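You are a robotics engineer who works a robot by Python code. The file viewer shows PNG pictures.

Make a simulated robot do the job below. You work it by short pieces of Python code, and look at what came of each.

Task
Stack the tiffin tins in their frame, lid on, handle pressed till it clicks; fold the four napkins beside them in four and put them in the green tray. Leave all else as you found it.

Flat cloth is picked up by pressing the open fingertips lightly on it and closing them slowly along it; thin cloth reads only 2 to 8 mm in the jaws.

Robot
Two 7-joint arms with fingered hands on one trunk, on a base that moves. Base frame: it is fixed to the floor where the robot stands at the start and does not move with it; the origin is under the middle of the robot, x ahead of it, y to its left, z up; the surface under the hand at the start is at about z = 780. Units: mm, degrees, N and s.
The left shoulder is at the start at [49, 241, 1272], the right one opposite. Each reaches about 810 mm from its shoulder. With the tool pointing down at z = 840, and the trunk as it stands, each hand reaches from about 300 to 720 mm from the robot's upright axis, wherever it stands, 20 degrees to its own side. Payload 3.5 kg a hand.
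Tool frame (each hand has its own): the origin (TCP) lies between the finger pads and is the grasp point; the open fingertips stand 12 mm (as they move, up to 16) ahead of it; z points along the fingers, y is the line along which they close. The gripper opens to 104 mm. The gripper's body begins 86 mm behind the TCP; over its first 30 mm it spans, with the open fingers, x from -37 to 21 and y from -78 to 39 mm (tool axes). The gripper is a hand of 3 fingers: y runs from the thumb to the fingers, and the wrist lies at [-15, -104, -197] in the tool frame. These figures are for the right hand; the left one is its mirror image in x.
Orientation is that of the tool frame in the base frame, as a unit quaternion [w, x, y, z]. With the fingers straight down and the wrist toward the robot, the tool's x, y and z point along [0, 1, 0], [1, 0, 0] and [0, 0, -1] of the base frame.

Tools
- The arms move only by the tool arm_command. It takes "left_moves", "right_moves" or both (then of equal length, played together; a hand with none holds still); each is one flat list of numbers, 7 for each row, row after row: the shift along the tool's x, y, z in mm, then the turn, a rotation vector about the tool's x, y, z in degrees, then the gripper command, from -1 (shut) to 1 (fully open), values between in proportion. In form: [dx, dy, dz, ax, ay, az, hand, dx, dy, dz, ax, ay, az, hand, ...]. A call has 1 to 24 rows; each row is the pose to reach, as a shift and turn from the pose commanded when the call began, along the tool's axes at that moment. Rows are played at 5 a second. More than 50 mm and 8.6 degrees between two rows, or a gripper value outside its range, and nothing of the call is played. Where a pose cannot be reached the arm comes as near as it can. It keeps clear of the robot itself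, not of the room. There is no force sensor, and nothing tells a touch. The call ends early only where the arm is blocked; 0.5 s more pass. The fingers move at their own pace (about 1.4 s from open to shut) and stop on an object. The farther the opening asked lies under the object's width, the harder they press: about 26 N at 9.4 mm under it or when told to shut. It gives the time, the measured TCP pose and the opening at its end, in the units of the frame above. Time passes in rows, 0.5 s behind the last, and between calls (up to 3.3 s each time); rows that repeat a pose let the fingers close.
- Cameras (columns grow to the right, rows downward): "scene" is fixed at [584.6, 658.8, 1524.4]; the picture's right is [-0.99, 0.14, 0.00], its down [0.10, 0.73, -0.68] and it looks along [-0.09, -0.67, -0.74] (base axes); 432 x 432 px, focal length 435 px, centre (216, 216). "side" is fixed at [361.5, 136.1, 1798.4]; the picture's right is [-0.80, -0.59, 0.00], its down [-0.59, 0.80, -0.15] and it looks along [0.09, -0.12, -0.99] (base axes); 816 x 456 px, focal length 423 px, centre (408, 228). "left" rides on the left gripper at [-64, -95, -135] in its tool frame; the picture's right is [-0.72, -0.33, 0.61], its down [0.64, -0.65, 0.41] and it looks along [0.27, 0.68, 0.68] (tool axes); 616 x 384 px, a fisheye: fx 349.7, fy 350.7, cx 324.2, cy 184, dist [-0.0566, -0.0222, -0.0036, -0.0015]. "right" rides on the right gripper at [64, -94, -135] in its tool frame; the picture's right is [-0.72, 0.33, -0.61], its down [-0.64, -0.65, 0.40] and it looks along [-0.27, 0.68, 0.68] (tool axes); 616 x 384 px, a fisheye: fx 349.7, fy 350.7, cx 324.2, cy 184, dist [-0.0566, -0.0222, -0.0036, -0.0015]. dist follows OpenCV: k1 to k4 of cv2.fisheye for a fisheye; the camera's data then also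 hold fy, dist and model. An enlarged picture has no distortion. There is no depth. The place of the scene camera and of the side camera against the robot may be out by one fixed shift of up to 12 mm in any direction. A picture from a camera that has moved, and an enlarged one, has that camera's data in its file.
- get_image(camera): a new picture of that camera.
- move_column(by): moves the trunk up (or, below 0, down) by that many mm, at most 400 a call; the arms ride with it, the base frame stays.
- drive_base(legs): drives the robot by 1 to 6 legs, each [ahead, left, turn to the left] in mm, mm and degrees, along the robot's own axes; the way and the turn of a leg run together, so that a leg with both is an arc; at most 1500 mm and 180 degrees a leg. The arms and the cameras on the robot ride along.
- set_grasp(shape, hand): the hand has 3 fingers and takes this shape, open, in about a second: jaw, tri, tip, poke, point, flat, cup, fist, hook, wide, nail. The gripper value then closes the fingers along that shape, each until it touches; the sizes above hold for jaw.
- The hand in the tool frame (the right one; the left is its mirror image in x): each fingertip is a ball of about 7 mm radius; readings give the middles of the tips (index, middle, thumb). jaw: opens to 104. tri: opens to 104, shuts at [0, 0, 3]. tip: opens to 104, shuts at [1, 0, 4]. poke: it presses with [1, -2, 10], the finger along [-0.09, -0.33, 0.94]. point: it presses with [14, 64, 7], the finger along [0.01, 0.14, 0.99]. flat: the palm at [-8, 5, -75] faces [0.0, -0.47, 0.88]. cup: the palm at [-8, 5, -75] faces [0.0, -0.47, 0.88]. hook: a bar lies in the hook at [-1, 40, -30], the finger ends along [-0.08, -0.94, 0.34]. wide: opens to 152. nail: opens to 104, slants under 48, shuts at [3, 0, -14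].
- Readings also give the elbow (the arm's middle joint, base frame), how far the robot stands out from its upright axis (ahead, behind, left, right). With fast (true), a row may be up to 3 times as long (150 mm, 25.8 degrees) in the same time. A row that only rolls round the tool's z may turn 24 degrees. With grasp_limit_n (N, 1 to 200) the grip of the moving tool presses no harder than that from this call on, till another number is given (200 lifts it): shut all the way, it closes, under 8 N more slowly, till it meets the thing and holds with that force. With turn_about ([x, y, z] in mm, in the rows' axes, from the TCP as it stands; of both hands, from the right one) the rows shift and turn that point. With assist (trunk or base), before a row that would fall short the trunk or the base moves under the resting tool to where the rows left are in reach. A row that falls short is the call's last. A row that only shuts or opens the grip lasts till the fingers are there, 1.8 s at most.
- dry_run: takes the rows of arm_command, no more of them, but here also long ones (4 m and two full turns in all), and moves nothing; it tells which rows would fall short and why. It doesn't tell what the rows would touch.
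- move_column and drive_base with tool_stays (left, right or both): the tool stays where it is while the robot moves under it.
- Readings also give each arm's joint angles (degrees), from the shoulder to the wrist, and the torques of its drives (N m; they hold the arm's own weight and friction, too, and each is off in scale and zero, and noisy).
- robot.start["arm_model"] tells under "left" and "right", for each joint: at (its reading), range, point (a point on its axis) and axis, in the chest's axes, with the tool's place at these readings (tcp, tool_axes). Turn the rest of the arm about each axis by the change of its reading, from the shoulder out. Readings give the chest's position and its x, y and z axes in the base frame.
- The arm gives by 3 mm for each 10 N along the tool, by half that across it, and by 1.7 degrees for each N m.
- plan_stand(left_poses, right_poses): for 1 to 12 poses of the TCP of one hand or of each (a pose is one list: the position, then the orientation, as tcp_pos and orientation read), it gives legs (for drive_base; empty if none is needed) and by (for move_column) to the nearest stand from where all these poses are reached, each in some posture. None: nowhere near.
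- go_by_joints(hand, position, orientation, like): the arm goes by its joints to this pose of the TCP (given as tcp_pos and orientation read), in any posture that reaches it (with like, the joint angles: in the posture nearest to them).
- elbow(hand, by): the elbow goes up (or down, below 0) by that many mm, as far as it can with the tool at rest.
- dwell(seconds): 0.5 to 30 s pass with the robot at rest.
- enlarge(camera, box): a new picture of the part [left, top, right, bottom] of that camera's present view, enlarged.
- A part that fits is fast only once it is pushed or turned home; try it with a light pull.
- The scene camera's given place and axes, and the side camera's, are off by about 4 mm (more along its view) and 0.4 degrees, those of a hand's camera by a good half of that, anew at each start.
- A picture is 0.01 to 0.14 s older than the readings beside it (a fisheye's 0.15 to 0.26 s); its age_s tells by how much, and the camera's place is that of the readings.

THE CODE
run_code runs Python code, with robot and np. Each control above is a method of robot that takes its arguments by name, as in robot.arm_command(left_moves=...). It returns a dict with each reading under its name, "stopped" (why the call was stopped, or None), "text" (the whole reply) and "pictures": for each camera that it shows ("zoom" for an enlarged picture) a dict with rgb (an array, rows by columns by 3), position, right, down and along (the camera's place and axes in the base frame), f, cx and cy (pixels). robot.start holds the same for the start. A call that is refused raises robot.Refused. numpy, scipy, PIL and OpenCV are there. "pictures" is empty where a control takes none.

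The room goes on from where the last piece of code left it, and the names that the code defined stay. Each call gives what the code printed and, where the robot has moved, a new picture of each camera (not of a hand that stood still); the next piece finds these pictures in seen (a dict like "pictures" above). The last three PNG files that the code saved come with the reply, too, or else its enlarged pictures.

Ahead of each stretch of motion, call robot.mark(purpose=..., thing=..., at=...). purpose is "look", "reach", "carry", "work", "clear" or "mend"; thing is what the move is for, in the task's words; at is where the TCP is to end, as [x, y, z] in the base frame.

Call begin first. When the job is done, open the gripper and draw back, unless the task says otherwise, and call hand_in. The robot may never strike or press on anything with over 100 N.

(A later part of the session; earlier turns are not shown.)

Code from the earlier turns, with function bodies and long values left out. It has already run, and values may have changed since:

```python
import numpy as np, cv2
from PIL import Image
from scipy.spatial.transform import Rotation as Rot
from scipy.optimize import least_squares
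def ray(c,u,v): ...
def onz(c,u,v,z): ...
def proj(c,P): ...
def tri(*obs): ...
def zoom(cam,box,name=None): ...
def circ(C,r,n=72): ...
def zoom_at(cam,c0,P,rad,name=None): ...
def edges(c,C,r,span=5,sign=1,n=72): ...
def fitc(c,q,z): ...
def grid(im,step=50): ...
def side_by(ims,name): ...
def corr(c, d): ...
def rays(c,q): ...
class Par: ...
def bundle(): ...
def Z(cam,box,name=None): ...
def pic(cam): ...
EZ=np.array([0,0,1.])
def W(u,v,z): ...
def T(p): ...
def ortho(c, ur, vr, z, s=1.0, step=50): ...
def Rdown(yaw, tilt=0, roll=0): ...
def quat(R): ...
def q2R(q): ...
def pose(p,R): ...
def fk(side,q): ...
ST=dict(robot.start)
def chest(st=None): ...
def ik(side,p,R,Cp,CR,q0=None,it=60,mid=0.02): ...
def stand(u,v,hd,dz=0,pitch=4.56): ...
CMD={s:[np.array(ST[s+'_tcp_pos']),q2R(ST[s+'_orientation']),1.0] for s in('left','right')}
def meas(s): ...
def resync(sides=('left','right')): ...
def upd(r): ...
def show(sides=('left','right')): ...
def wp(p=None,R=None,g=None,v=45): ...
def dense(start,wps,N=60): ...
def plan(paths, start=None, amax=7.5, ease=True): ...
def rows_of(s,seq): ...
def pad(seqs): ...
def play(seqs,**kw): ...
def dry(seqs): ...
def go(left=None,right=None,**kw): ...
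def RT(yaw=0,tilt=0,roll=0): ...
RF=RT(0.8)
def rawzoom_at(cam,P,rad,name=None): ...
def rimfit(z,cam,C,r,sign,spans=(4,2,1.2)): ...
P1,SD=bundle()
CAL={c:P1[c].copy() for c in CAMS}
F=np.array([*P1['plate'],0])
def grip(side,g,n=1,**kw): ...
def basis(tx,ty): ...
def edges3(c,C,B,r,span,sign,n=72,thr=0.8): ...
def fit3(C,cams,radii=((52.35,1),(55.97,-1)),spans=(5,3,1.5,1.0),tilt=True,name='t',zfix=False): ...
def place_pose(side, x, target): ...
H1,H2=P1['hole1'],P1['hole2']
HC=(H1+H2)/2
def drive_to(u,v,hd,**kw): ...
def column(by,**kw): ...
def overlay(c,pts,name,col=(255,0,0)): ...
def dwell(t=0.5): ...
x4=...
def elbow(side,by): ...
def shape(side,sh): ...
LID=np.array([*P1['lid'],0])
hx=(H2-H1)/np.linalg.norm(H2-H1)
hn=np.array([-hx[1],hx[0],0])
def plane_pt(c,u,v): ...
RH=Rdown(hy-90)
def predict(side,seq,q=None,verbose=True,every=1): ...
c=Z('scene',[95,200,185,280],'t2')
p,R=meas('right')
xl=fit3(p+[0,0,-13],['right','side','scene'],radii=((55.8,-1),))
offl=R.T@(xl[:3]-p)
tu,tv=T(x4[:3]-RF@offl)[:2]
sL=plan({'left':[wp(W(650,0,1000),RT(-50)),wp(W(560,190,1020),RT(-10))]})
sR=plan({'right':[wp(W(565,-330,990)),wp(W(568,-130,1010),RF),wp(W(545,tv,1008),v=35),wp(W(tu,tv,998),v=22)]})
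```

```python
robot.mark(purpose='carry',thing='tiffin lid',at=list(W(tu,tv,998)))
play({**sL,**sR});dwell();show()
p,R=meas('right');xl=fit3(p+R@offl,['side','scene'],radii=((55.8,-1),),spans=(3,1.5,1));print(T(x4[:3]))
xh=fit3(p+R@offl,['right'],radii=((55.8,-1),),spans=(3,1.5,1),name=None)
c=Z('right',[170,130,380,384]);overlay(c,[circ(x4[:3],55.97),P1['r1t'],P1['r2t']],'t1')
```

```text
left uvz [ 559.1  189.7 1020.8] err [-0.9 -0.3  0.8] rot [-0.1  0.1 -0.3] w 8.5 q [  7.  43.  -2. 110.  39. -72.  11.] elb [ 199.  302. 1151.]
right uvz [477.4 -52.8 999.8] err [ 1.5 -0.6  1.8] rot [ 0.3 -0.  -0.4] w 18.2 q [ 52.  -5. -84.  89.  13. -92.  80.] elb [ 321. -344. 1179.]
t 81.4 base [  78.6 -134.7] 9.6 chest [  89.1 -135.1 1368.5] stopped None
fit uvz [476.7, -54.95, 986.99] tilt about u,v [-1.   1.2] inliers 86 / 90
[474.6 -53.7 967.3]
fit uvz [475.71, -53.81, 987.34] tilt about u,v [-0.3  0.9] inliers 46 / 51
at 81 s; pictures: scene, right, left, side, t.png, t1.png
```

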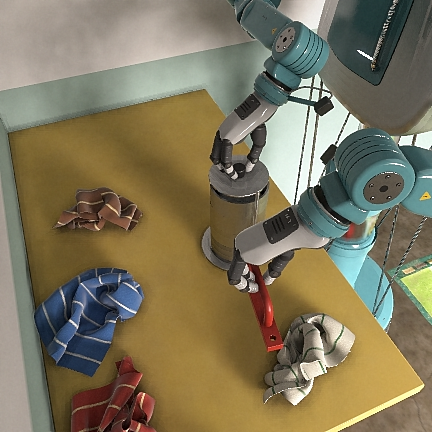

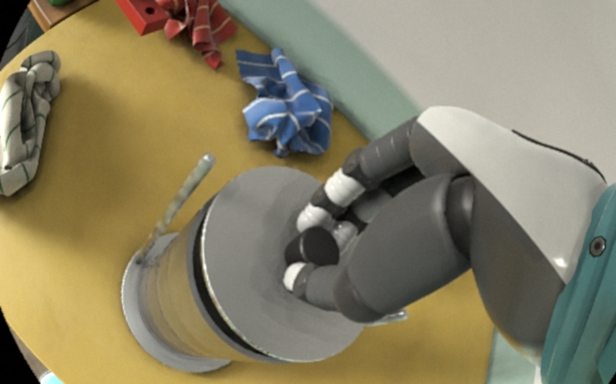

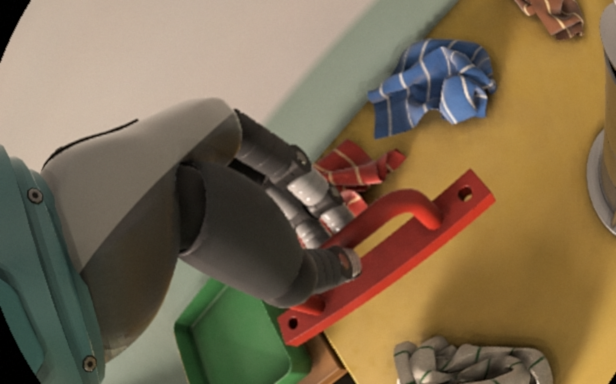

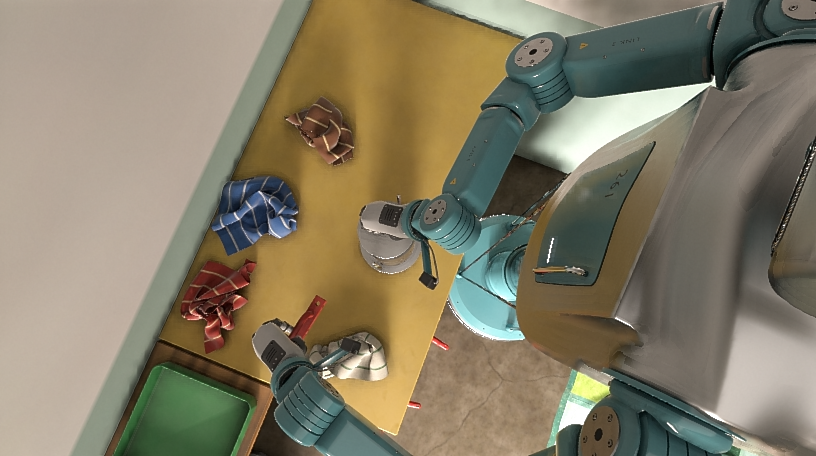

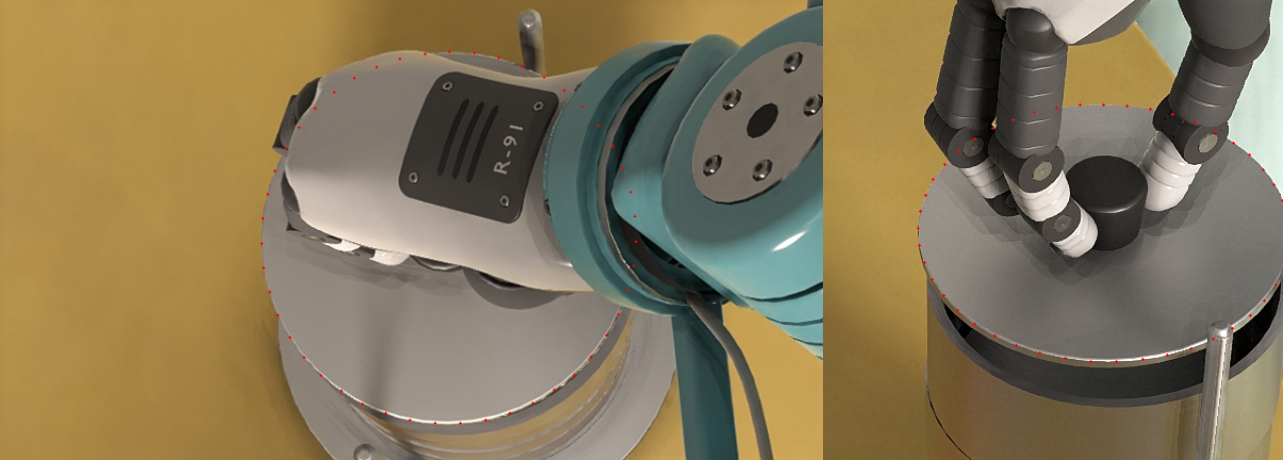

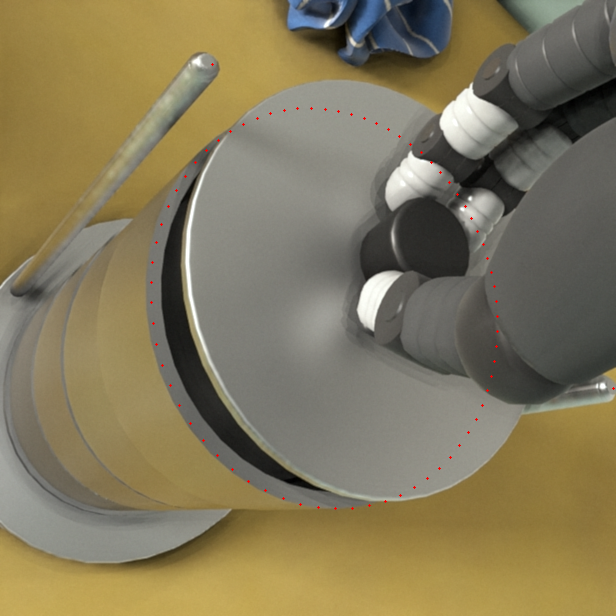

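```python
xx=np.r_[xl[:3],(xl[3:]+xh[3:])/2]
p1,R1=place_pose('right',xx,[x4[0],x4[1],968.6])
robot.mark(purpose='carry',thing='tiffin lid',at=list(p1))
go(right=[wp(p1+[0,0,12],R1,v=6),wp(p1,R1,v=5)]);show(['right'])
xl2=fit3([x4[0],x4[1],970.3],['side','scene'],radii=((55.8,-1),),spans=(3,1.5,1))
```

```text
right uvz [474.9 -51.1 982.3] err [ 1.4 -0.   2.7] rot [ 0.1  0.1 -0.4] w 18.3 q [ 53.  -4. -88.  88.  13. -89.  85.] elb [ 323. -346. 1181.]
t 82.7 base [  78.6 -134.7] 9.6 chest [  89.1 -135.1 1368.9] stopped None
fit uvz [474.5, -53.98, 969.79] tilt about u,v [-0.1  0.2] inliers 100 / 105
at 83 s; pictures: scene, right, side, t.png
```

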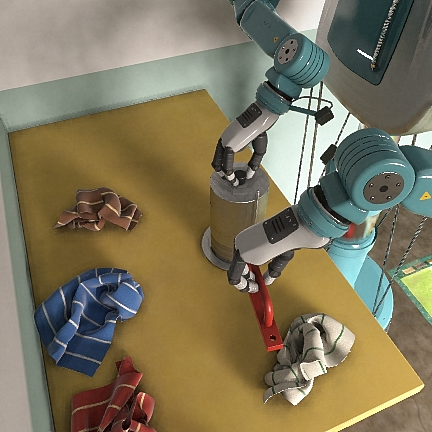

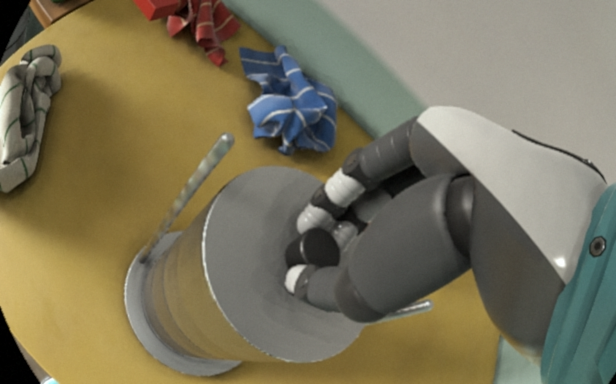

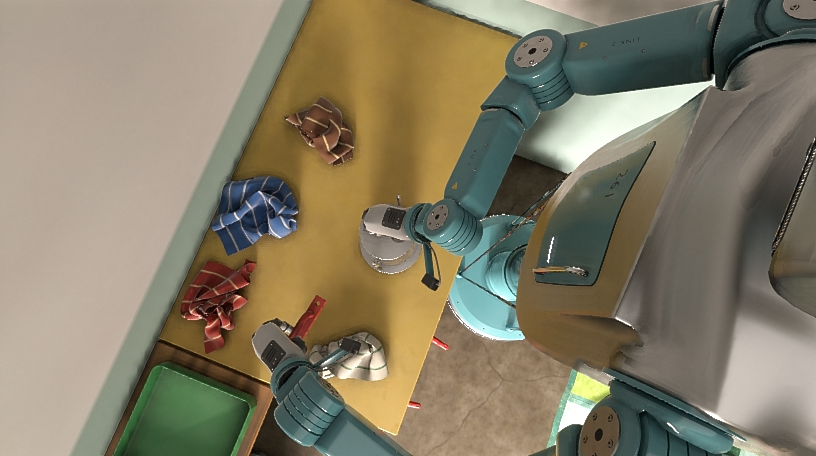

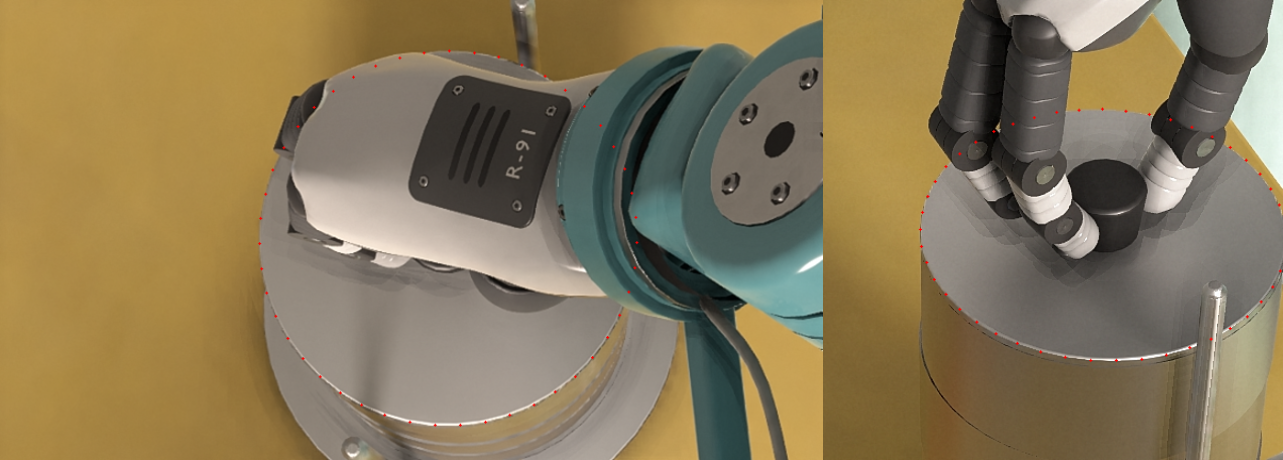

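```python
p,R=meas('left')
# nominal handle frame in the left tool frame (from the grasp)
HL=np.linalg.norm((H2-H1)[:2])/2
Bh=np.stack([hx,hn,EZ],1)
HM={k:Bh.T@(P1[k]-HC) for k in('hole1','hole2','k1','k2','k3','k4')};print(HM)
Bn=R@RH.T@Bh;Cn=p+R@[0,0,38.4]
hz=[corr(rawzoom_at('left',Cn+Bn@HM[k],22),CAL['left']) for k in('hole1','hole2')]
hs=[corr(rawzoom_at('scene',Cn+Bn@HM[k],22),CAL['scene']) for k in('hole2',)]+[corr(rawzoom_at('side',Cn+Bn@HM[k],22),CAL['side']) for k in('hole1',)]
side_by([c['rgb'] for c in hz],'t1');side_by([c['rgb'] for c in hs],'t2')
sR=plan({'right':[wp(CMD['right'][0]+[0,0,50],g=0.1,v=25),wp(W(500,-160,1040)),wp(W(540,-300,1000),RT(-5),g=0.5)]},start={'right':[*CMD['right'][:2],-0.1]})
predict('right',sR['right'],every=3)
sL=plan({'left':[wp(W(520,110,1070)),wp(W(476,-30,1074),RF,v=35),wp(W(475,-53,1066),v=15)]})
predict('left',sL['left'],every=3);r=dry({**sL,**sR})
```

```text
{'hole1': array([-68.1,   0. ,  -0. ]), 'hole2': array([68.1,  0. ,  0. ]), 'k1': array([-80.2,  10.8,  -0. ]), 'k2': array([-80.1, -10.6,  -0. ]), 'k3': array([79.1, 10.3, -0. ]), 'k4': array([ 79.6, -10.5,  -0.1])}
r 0 [473. -51. 994.] e 0.0 mg 19 elb [ 326. -347. 1185.] wr [ 366.  -70. 1189.] frame -51 [ 54.  -4. -88.  90.  14. -90.  84.]
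r 3 [ 489. -116. 1039.] e 0.0 mg 21 elb [ 337. -409. 1201.] wr [ 381. -135. 1234.] frame 23 [ 58.   7. -82. 104.  19. -94.  80.]
r 6 [ 523. -242. 1025.] e 0.0 mg 31 elb [ 308. -514. 1213.] wr [ 415. -256. 1221.] frame 131 [ 57.  28. -78. 110.  23. -84.  75.]
r 8 [ 540. -300. 1000.] e 0.0 mg 38 elb [ 288. -544. 1216.] wr [ 435. -306. 1197.] frame 188 [ 55.  35. -78. 106.  24. -77.  73.]
l 0 [ 551.  174. 1035.] e 0.0 mg 29 elb [ 200.  301. 1150.] wr [ 450.  207. 1233.] frame 179 [  7.  43.  -3. 115.  38. -75.  15.]
l 3 [ 508.   80. 1072.] e 0.0 mg 13 elb [ 220.  265. 1128.] wr [ 407.  111. 1269.] frame 98 [ 13.  36. -13. 131.  26. -93.  29.]
l 6 [ 479.   -9. 1074.] e 0.0 mg 9 elb [ 277.  231. 1136.] wr [ 374.    6. 1271.] frame 34 [  27.   32.  -42.  134.   13. -106.   56.]
l 9 [ 475.  -53. 1066.] e 0.0 mg 13 elb [ 355.  235. 1213.] wr [ 370.  -39. 1263.] frame 20 [  54.   36.  -74.  130.   23. -102.   84.]
10 rows: every row is in reach
left fingertips at the last pose, as now bent (base frame): [[484.0, 67.0, 1063.0], [480.0, 84.0, 1064.0], [461.0, 70.0, 1065.0]]
right fingertips at the last pose, as now bent (base frame): [[612.0, -138.0, 997.0], [615.0, -155.0, 998.0], [583.0, -152.0, 999.0]]
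at 83 s; pictures: scene, side, t1.png, t2.png
```

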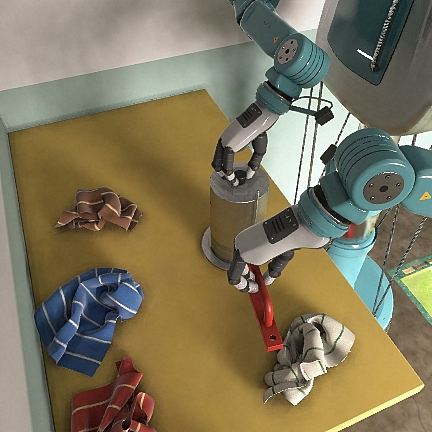

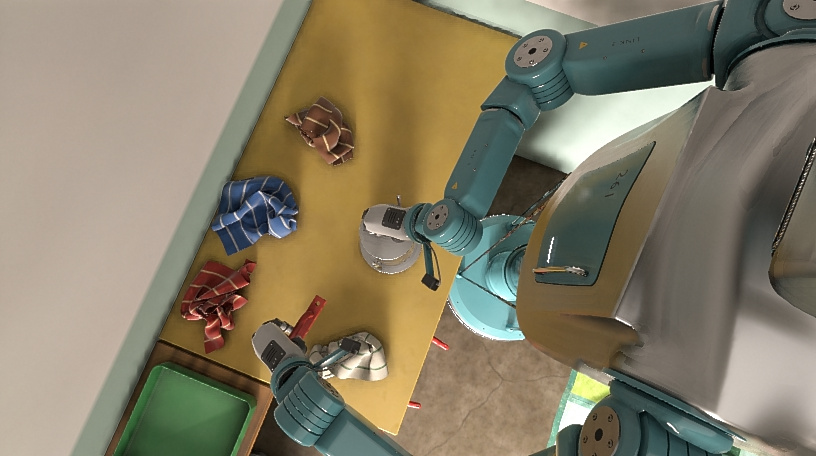

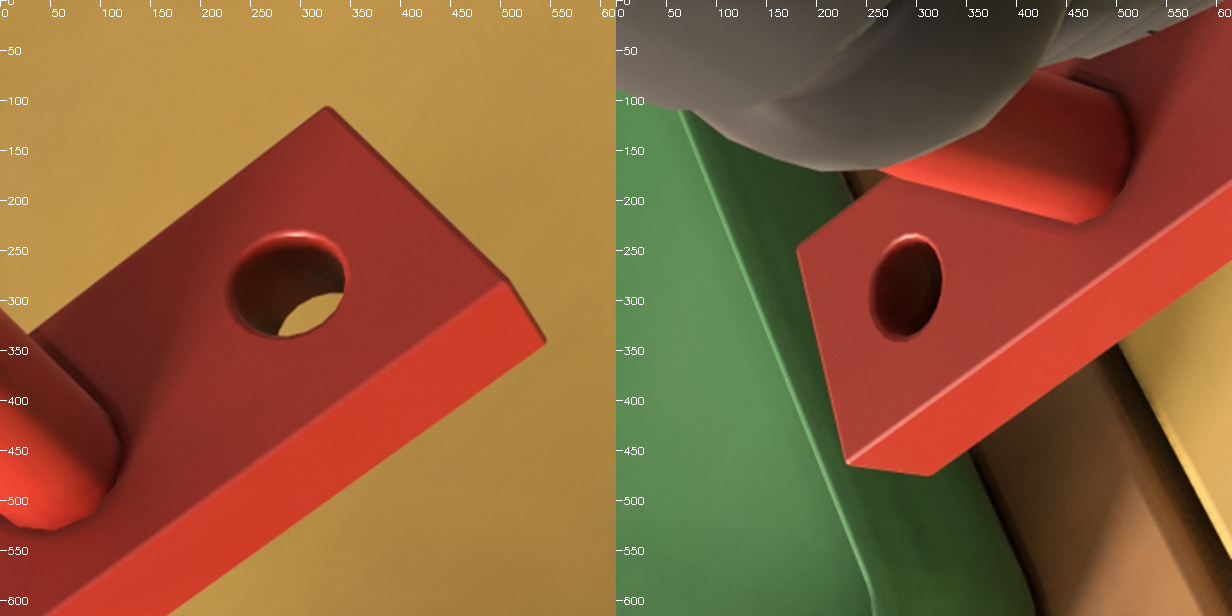

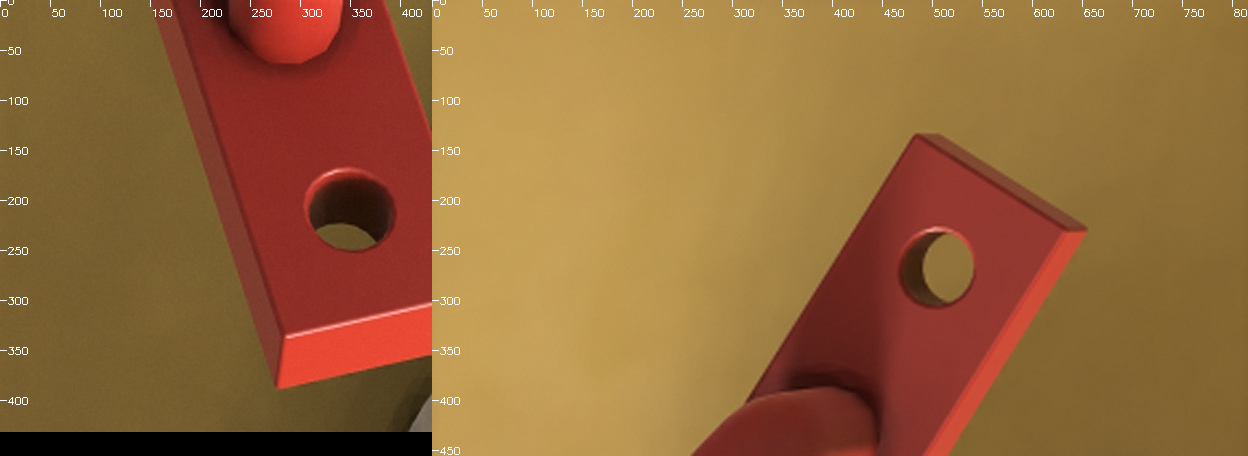

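```python
def hmodel(d):
    L,Wd,Tk=d
    return dict(hole1=[-68.05,0,0],hole2=[68.05,0,0],k1=[-L,Wd,0],k2=[-L,-Wd,0],k3=[L,Wd,0],k4=[L,-Wd,0],k1b=[-L,Wd,-Tk],k2b=[-L,-Wd,-Tk],k3b=[L,Wd,-Tk],k4b=[L,-Wd,-Tk])
def hfit(obsL,obsF,C0,B0,d0=(80,10.9,11.7),sd=0.3):
    def f(x):
        B=Rot.from_rotvec(np.radians(x[3:6])).as_matrix()@B0;M=hmodel(x[6:9]);res=[]
        for obs,o in((obsL,x[9:12]),(obsF,0*x[9:12])):
            for c,k,u,v in obs:
                d=rays(c,[u,v])[0];e=x[:3]+B@M[k]-c['position']-o;res+=list((e-d*(e@d))/0.15)
        return np.r_[res,(x[6:9]-d0)/sd,x[9:12]/2]
    s=least_squares(f,np.r_[C0,0,0,0,d0,0,0,0],loss='soft_l1');x=s.x
    B=Rot.from_rotvec(np.radians(x[3:6])).as_matrix()@B0
    print('centre',T(x[:3]),'axes',T(B[:,0]).round(4).tolist(),T(B[:,2]).round(4).tolist(),'dims',x[6:9],'cam off',T(x[9:12]),'cost',round(s.cost,1))
    return x[:3],B,x[9:12],x[6:9]
obsL=[(hz[0],'hole1',287,284),(hz[0],'k2',327,106),(hz[0],'k1',506,281),(hz[0],'k1b',546,341),(hz[1],'hole2',290,288),(hz[1],'k4',181,248),(hz[1],'k3',231,463),(hz[1],'k3b',316,475)]
obsF=[(hs[0],'hole2',350,210),(hs[0],'k4',286,337),(hs[0],'k4b',277,388),(hs[1],'hole1',504,267),(hs[1],'k2',484,135),(hs[1],'k1',634,231),(hs[1],'k1b',655,229)]
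Cw,Bw,camoff,HD=hfit(obsL,obsF,Cn,Bn)
p,R=meas('left');Ct=R.T@(Cw-p);Bt=R.T@Bw;print(Ct,Bt.round(3).tolist())
rx=P1['r2t']-P1['r1t'];rx[2]=0;rx/=np.linalg.norm(rx);BR=np.stack([rx,np.cross(EZ,rx),EZ],1);RC=(P1['r1t']+P1['r2t'])/2
R1=BR@Bt.T;p1=RC+[0,0,12+6]-R1@Ct;print(T(p1),np.degrees(Rot.from_matrix(R1@RF.T).as_rotvec()))
sL=plan({'left':[wp(W(520,110,1070)),wp(p1+W(1,23,9),R1,v=35),wp(p1,v=15)]});sL['left']=[tuple(CMD['left'])]*3+sL['left']
r=dry({**sL,**sR})
if 'every row' in r['text']:
    robot.mark(purpose='clear',thing='tiffin lid',at=list(W(540,-300,1000)))
    grip('right',-0.1)
    robot.mark(purpose='carry',thing='tiffin handle',at=list(p1))
    play({**sL,**sR});dwell();show()
    p,R=meas('left');Cn=p+R@Ct;Bn=R@Bt;M=hmodel(HD)
    hz=[corr(rawzoom_at('left',Cn+Bn@M[k]-[0,0,8],26),CAL['left']) for k in('hole1','hole2')]
    hs=[corr(rawzoom_at(c,Cn+Bn@M[k]-[0,0,8],26),CAL[c]) for c in('scene','side') for k in('hole1','hole2')]
    side_by([c['rgb'] for c in hz],'t1');side_by([c['rgb'] for c in hs[:2]],'t2');side_by([c['rgb'] for c in hs[2:]],'t3')
```

```text
centre [558.3 189.9 983.4] axes [0.1762, 0.9843, 0.0087] [0.0244, -0.0132, 0.9996] dims [79.7 10.7 11.7] cam off [ 0.1 -0.1  0.4] cost 2.6
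[ 0.2 -0.9 37.5] [[1.0, -0.002, -0.013], [-0.002, -1.0, 0.025], [-0.013, -0.025, -1.0]]
[ 474.9  -52.7 1063. ] [-0.3 -1.6 -0. ]
13 rows: every row is in reach
left fingertips at the last pose, as now bent (base frame): [[484.0, 67.0, 1061.0], [480.0, 84.0, 1061.0], [461.0, 70.0, 1062.0]]
right fingertips at the last pose, as now bent (base frame): [[612.0, -138.0, 997.0], [615.0, -155.0, 998.0], [583.0, -152.0, 999.0]]
left uvz [ 474.6  -53.  1064.3] err [-0.3 -0.3  1.3] rot [-0.3  0.1  0.1] w 8.3 q [  20.   16.  -39.  131.   -4. -107.   46.] elb [ 248.  157. 1094.]
right uvz [ 540.  -300.7 1001.7] err [ 0.  -0.7  1.7] rot [ 0.3 -0.1  0.1] w 76.6 q [ 57.  35. -79. 107.  25. -76.  74.] elb [ 290. -546. 1220.]
t 87.6 base [  78.6 -134.7] 9.6 chest [  89.  -135.2 1368.6] stopped None
at 88 s; pictures: scene, right, left, side, t1.png, t2.png, t3.png
```

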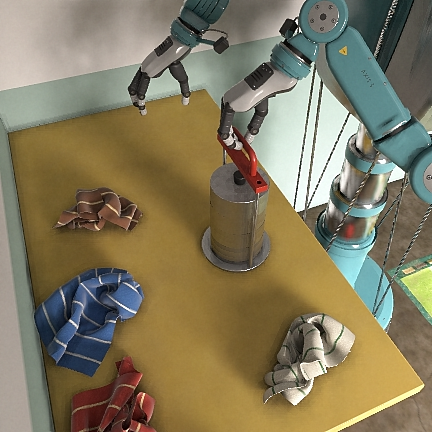

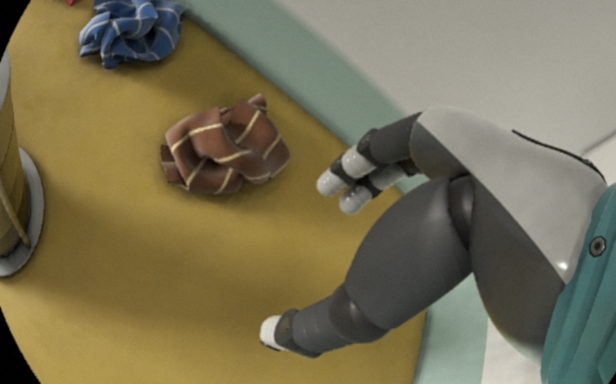

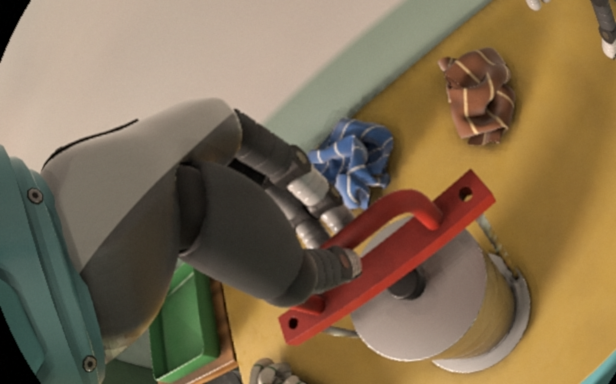

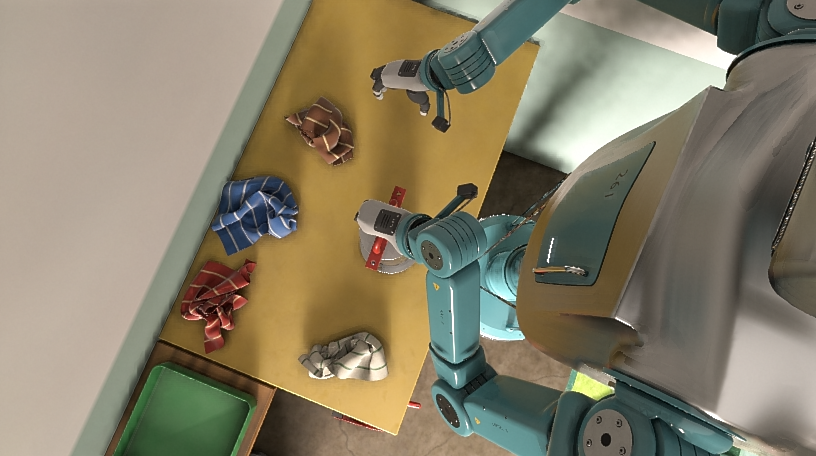

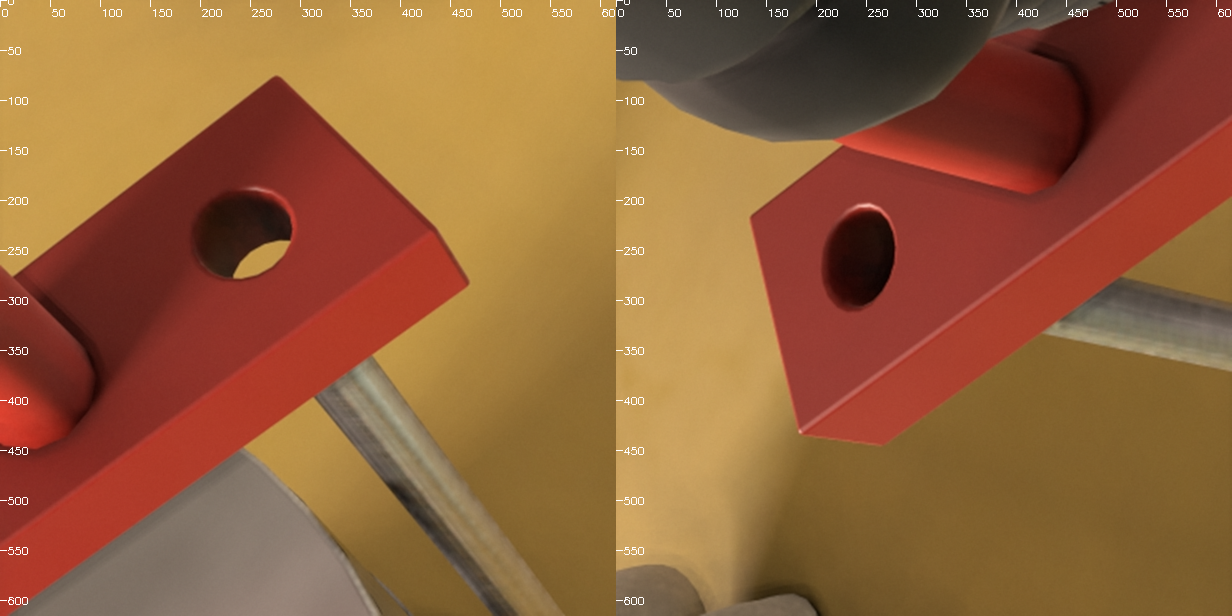

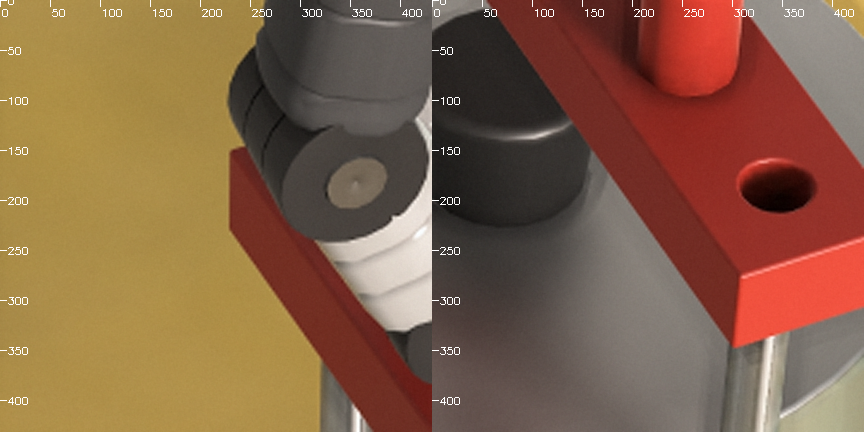

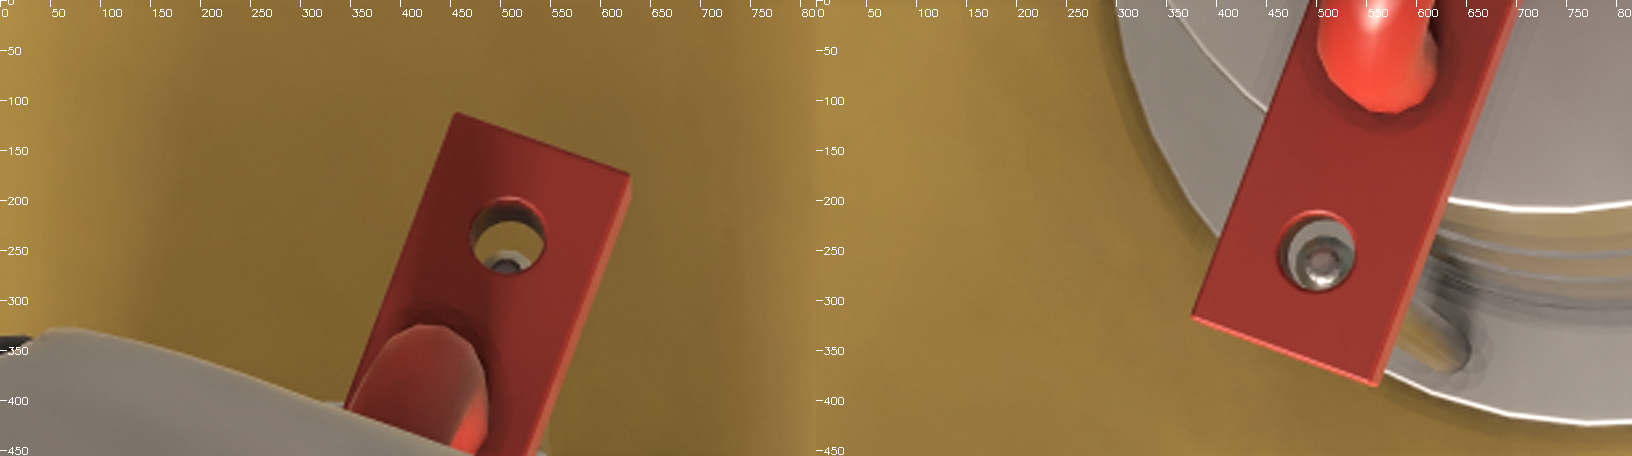

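```python
obsL=[(hz[0],'hole1',244,233),(hz[0],'k2',276,76),(hz[0],'k1',434,229),(hz[0],'k1b',469,283),(hz[1],'hole2',243,257),(hz[1],'k4',135,216),(hz[1],'k3',185,432),(hz[1],'k3b',267,445)]
obsF=[(hs[0],'k2',229,151),(hs[0],'k2b',229,228),(hs[1],'hole2',345,185),(hs[1],'k4',309,277),(hs[1],'k4b',302,348),(hs[2],'hole1',508,235),(hs[2],'k2',456,112),(hs[2],'k1',629,174),(hs[3],'hole2',501,251),(hs[3],'k4',376,318),(hs[3],'k3',560,386)]
Cw,Bw,camoff,_=hfit(obsL,obsF,Cn,Bn,HD,0.1)
r1=onz(hs[2],506,270,1007.5);r2=onz(hs[3],506,262,1007.5)
print('rods now',T(r1),T(r2),'mapped',T(P1['r1t']),T(P1['r2t']))
for k in(-68.05,68.05): print('hole bottom',T(Cw+Bw@[k,0,-11.7]).round(2).tolist())
```

```text
centre [ 474.3  -53.5 1026.2] axes [-0.0181, 0.9998, -0.0045] [0.0059, 0.0046, 1.0] dims [79.8 10.8 11.6] cam off [-0.7 -0.1  0.1] cost 11.1
rods now [ 476.2 -121.5 1007.5] [ 474.    14.9 1007.5] mapped [ 476.  -120.9 1007.5] [ 473.9   15.  1007.5]
hole bottom [475.47, -121.64, 1014.77]
hole bottom [473.0, 14.43, 1014.15]
at 88 s; pictures: none, as the robot has not moved
```

```python
p0=CMD['left'][0]+W(0.8,0.45,0)
robot.mark(purpose='carry',thing='tiffin handle',at=list(p0-[0,0,20]))
go(left=[wp(p0-[0,0,4],v=4),wp(p0-[0,0,20],v=4)]);show(['left']);print(ST['left_fingertips'],ST['left_joint torques'])
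hs=[corr(rawzoom_at(c,RC-[0,0,5],95),CAL[c]) for c in('scene','side','left')]
for i,c in enumerate(hs): Image.fromarray(c['rgb']).save(f't{i+1}.png')
```

```text
left uvz [ 475.4  -52.4 1044. ] err [-0.3 -0.1  1. ] rot [-0.3  0.1  0.1] w 8.3 q [  17.   17.  -39.  129.   -5. -103.   47.] elb [ 236.  163. 1090.]
t 89.0 base [  78.6 -134.7] 9.6 chest [  89.  -135.2 1368.6] stopped None
[[-8.8, 10.5, 3.5], [8.7, 10.7, 2.8], [-0.2, -11.2, 1.2]] [5.7, -0.05, 2.23, 4.73, -0.48, 0.57, 0.06]
at 89 s; pictures: scene, left, side, t1.png, t2.png, t3.png
```

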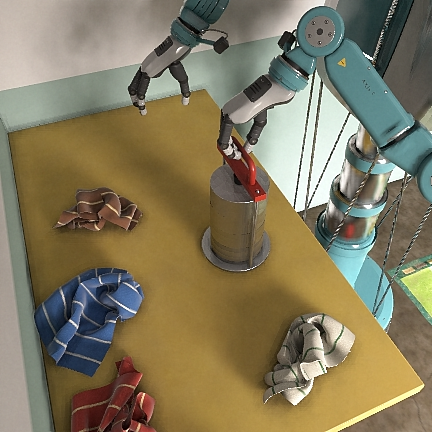

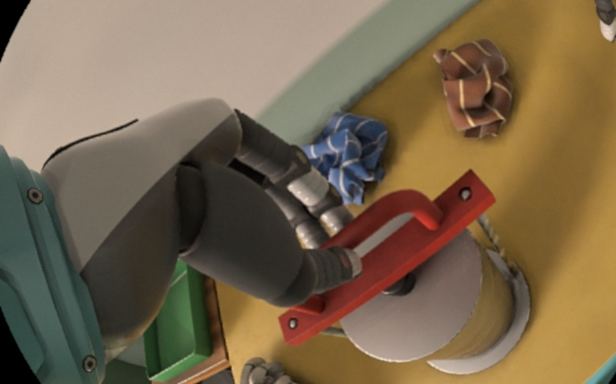

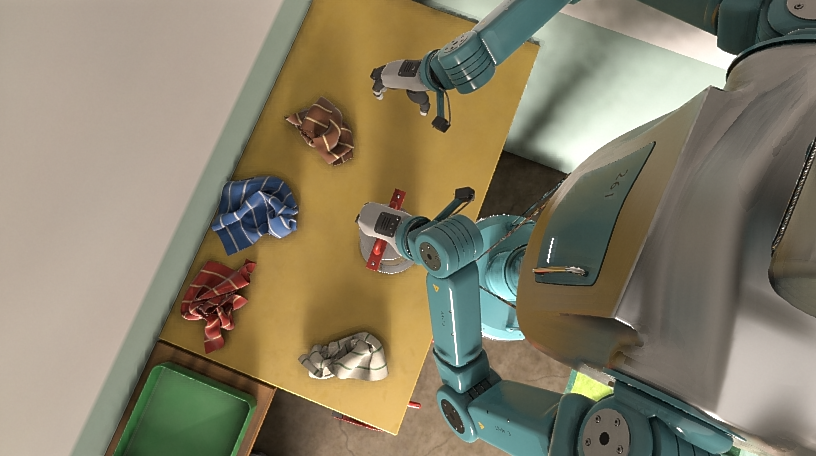

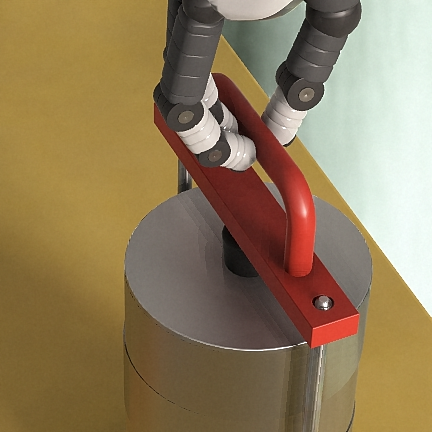

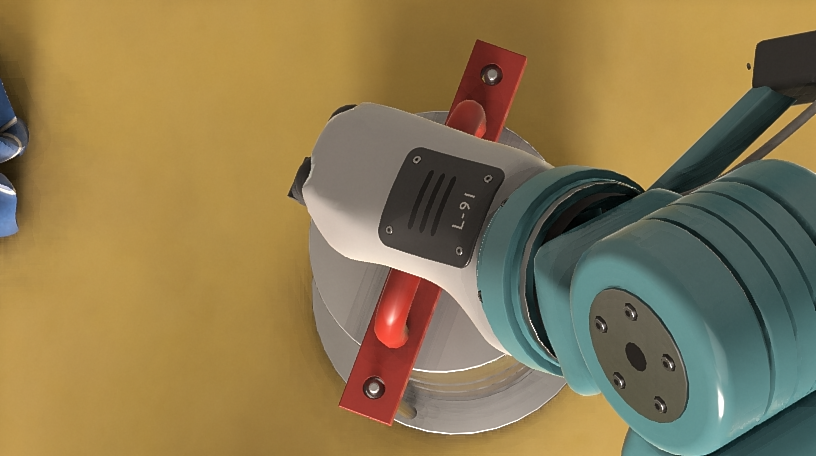

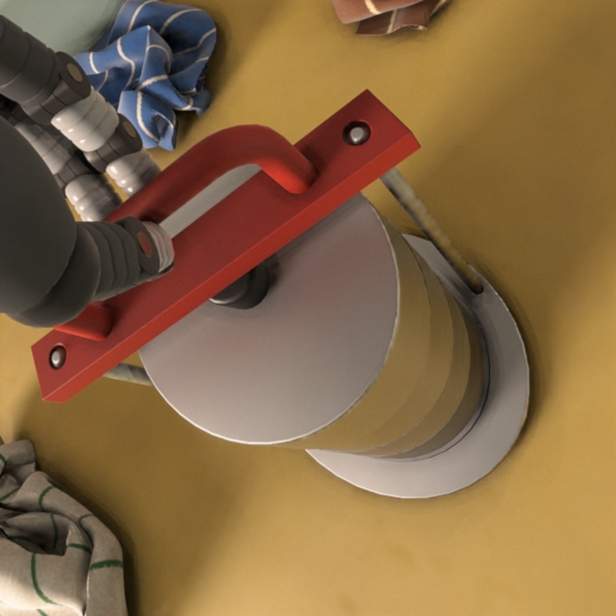

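```python
def hheight(name='t1'):
    c=corr(rawzoom_at('scene',P1['r2t']-[0,0,10],24),CAL['scene']);c2=corr(rawzoom_at('left',P1['r1t']-[0,0,10],24),CAL['left'])
    ims=[]
    for cc,k in((c,'k4'),(c2,'k1')):
        im=cc['rgb'].copy()
        for z in range(994,1010):
            q=proj(cc,np.array([*RC[:2],z])+BR@hmodel(HD)[k])[0];cv2.circle(im,(int(q[0]),int(q[1])),1,(0,255,255),-1)
            if z%2==0: cv2.putText(im,str(z),(int(q[0])+4,int(q[1])+3),0,0.3,(0,255,255),1)
        ims.append(im)
    side_by(ims,name)
p0=CMD['left'][0].copy()
robot.mark(purpose='work',thing='tiffin handle',at=list(p0-[0,0,7]))
go(left=[wp(p0-[0,0,13],v=3.5)],grasp_limit_n=200);show(['left']);print(ST['left_fingertips'],ST['left_joint torques'])
hheight()
```

```text
left uvz [ 476.   -52.8 1037.9] err [ 0.3 -0.5  7.9] rot [-0.4 -0.3  0.3] w 9.1 q [  16.   17.  -39.  128.   -5. -101.   47.] elb [ 232.  165. 1089.]
t 90.5 base [  78.6 -134.7] 9.6 chest [  87.9 -135.2 1368.6] stopped None
[[-7.7, 9.3, 3.3], [8.8, 9.3, 2.4], [-0.2, -11.2, 1.2]] [1.52, 1.23, 0.75, 0.93, 0.38, -0.24, -0.03]
at 90 s; pictures: scene, left, side, t1.png
```

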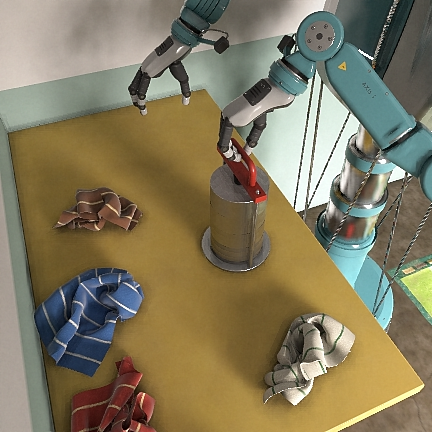

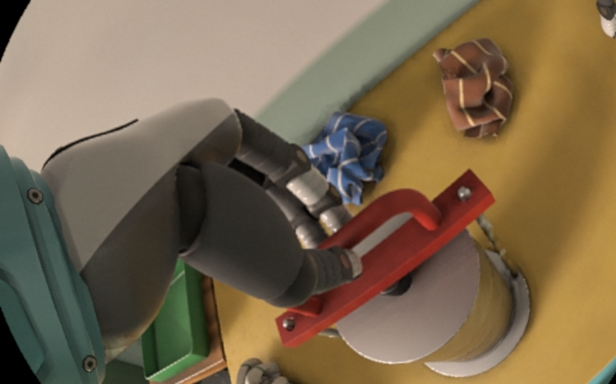

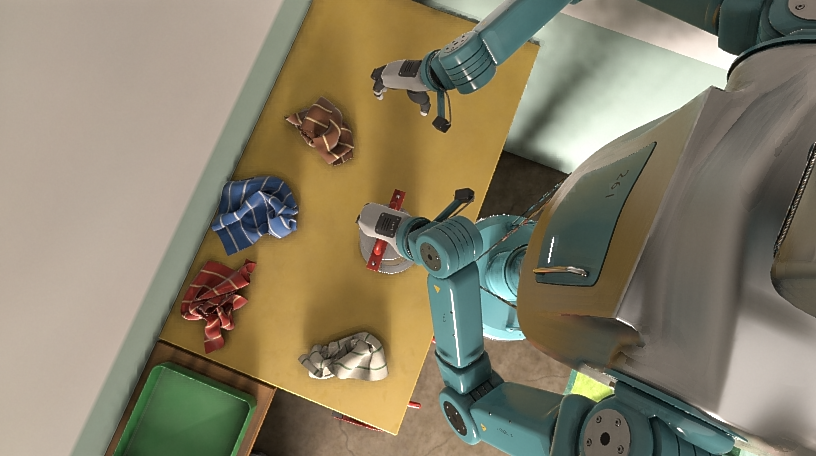

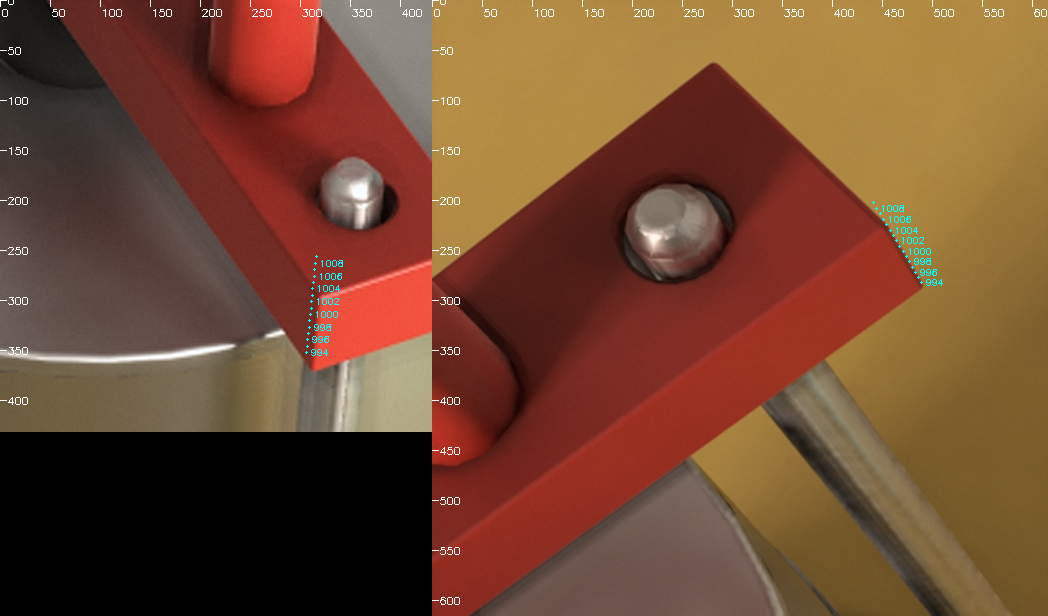

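```python
p0=CMD['left'][0].copy()
go(left=[wp(p0-[0,0,5],v=2.5)]);show(['left']);print(ST['left_fingertips'],ST['left_joint torques'])
hheight()
```

```text
left uvz [ 474.   -52.  1025.1] err [-1.7  0.2  0.1] rot [-0.3  0.2  0.3] w 3.9 q [ 15.  18. -40. 127.  -6. -99.  48.] elb [ 226.  168. 1088.]
t 91.6 base [  78.6 -134.7] 9.6 chest [  88.6 -135.  1368.6] stopped None
[[-7.5, 4.7, 2.0], [7.7, 1.5, 0.6], [-2.0, -3.5, -0.2]] [6.58, -0.21, 3.27, 5.05, -0.86, 1.09, 0.13]
at 92 s; pictures: scene, left, side, t1.png
```

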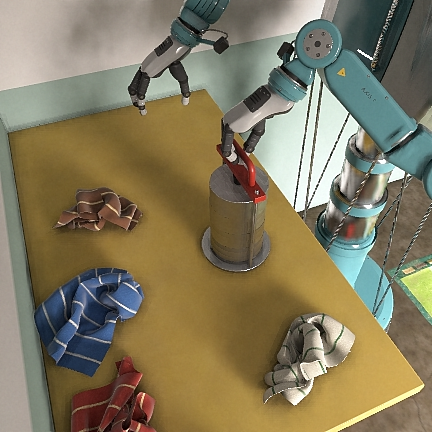

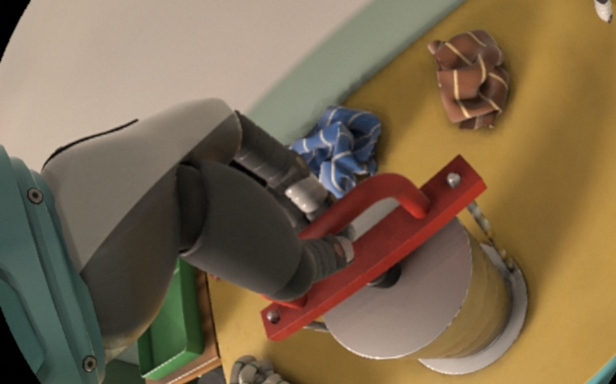

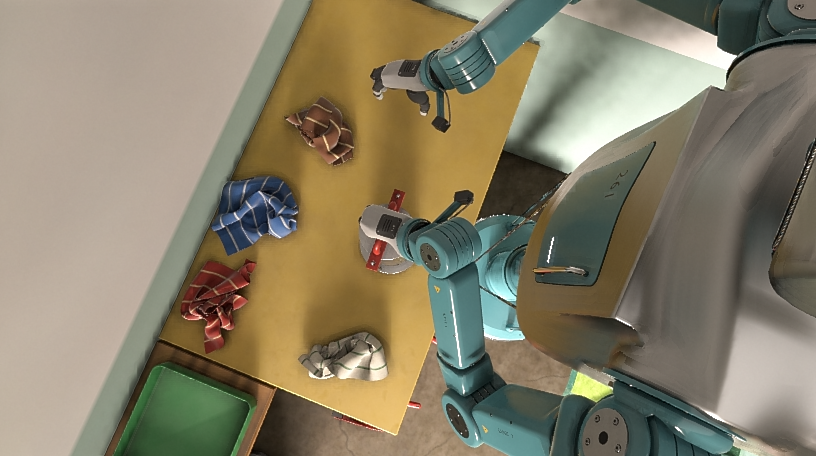

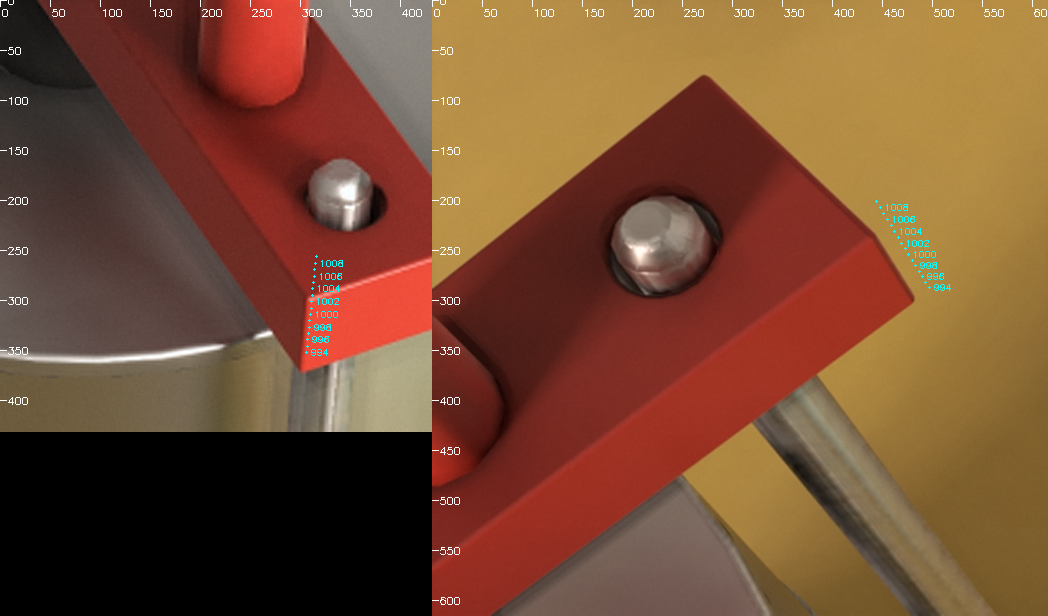

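```python
p0=CMD['left'][0].copy()
robot.mark(purpose='work',thing='tiffin handle',at=list(p0+[0,0,7]))
go(left=[wp(p0+W(-1.2,0,7),v=2.5)]);show(['left']);print(ST['left_fingertips'],ST['left_joint torques'])
hheight()
xl2=fit3([x4[0],x4[1],970.3],['side','scene'],radii=((55.8,-1),),spans=(5,3,1.5,1),name=None)
```

```text
left uvz [ 474.6  -52.6 1033.6] err [ 0.1 -0.3  1.6] rot [-0.3  0.1  0.1] w 2.3 q [  16.   17.  -39.  128.   -5. -101.   47.] elb [ 229.  166. 1088.]
t 92.9 base [  78.6 -134.7] 9.6 chest [  89.2 -135.1 1368.6] stopped None
[[-7.8, 6.8, 3.0], [10.4, -2.0, 0.0], [-1.4, 0.3, -1.0]] [6.22, -0.8, 2.55, 4.55, -0.45, 0.39, -0.02]
fit uvz [475.07, -53.45, 969.68] tilt about u,v [-0.4  0.1] inliers 79 / 80
at 93 s; pictures: scene, left, side, t1.png
```

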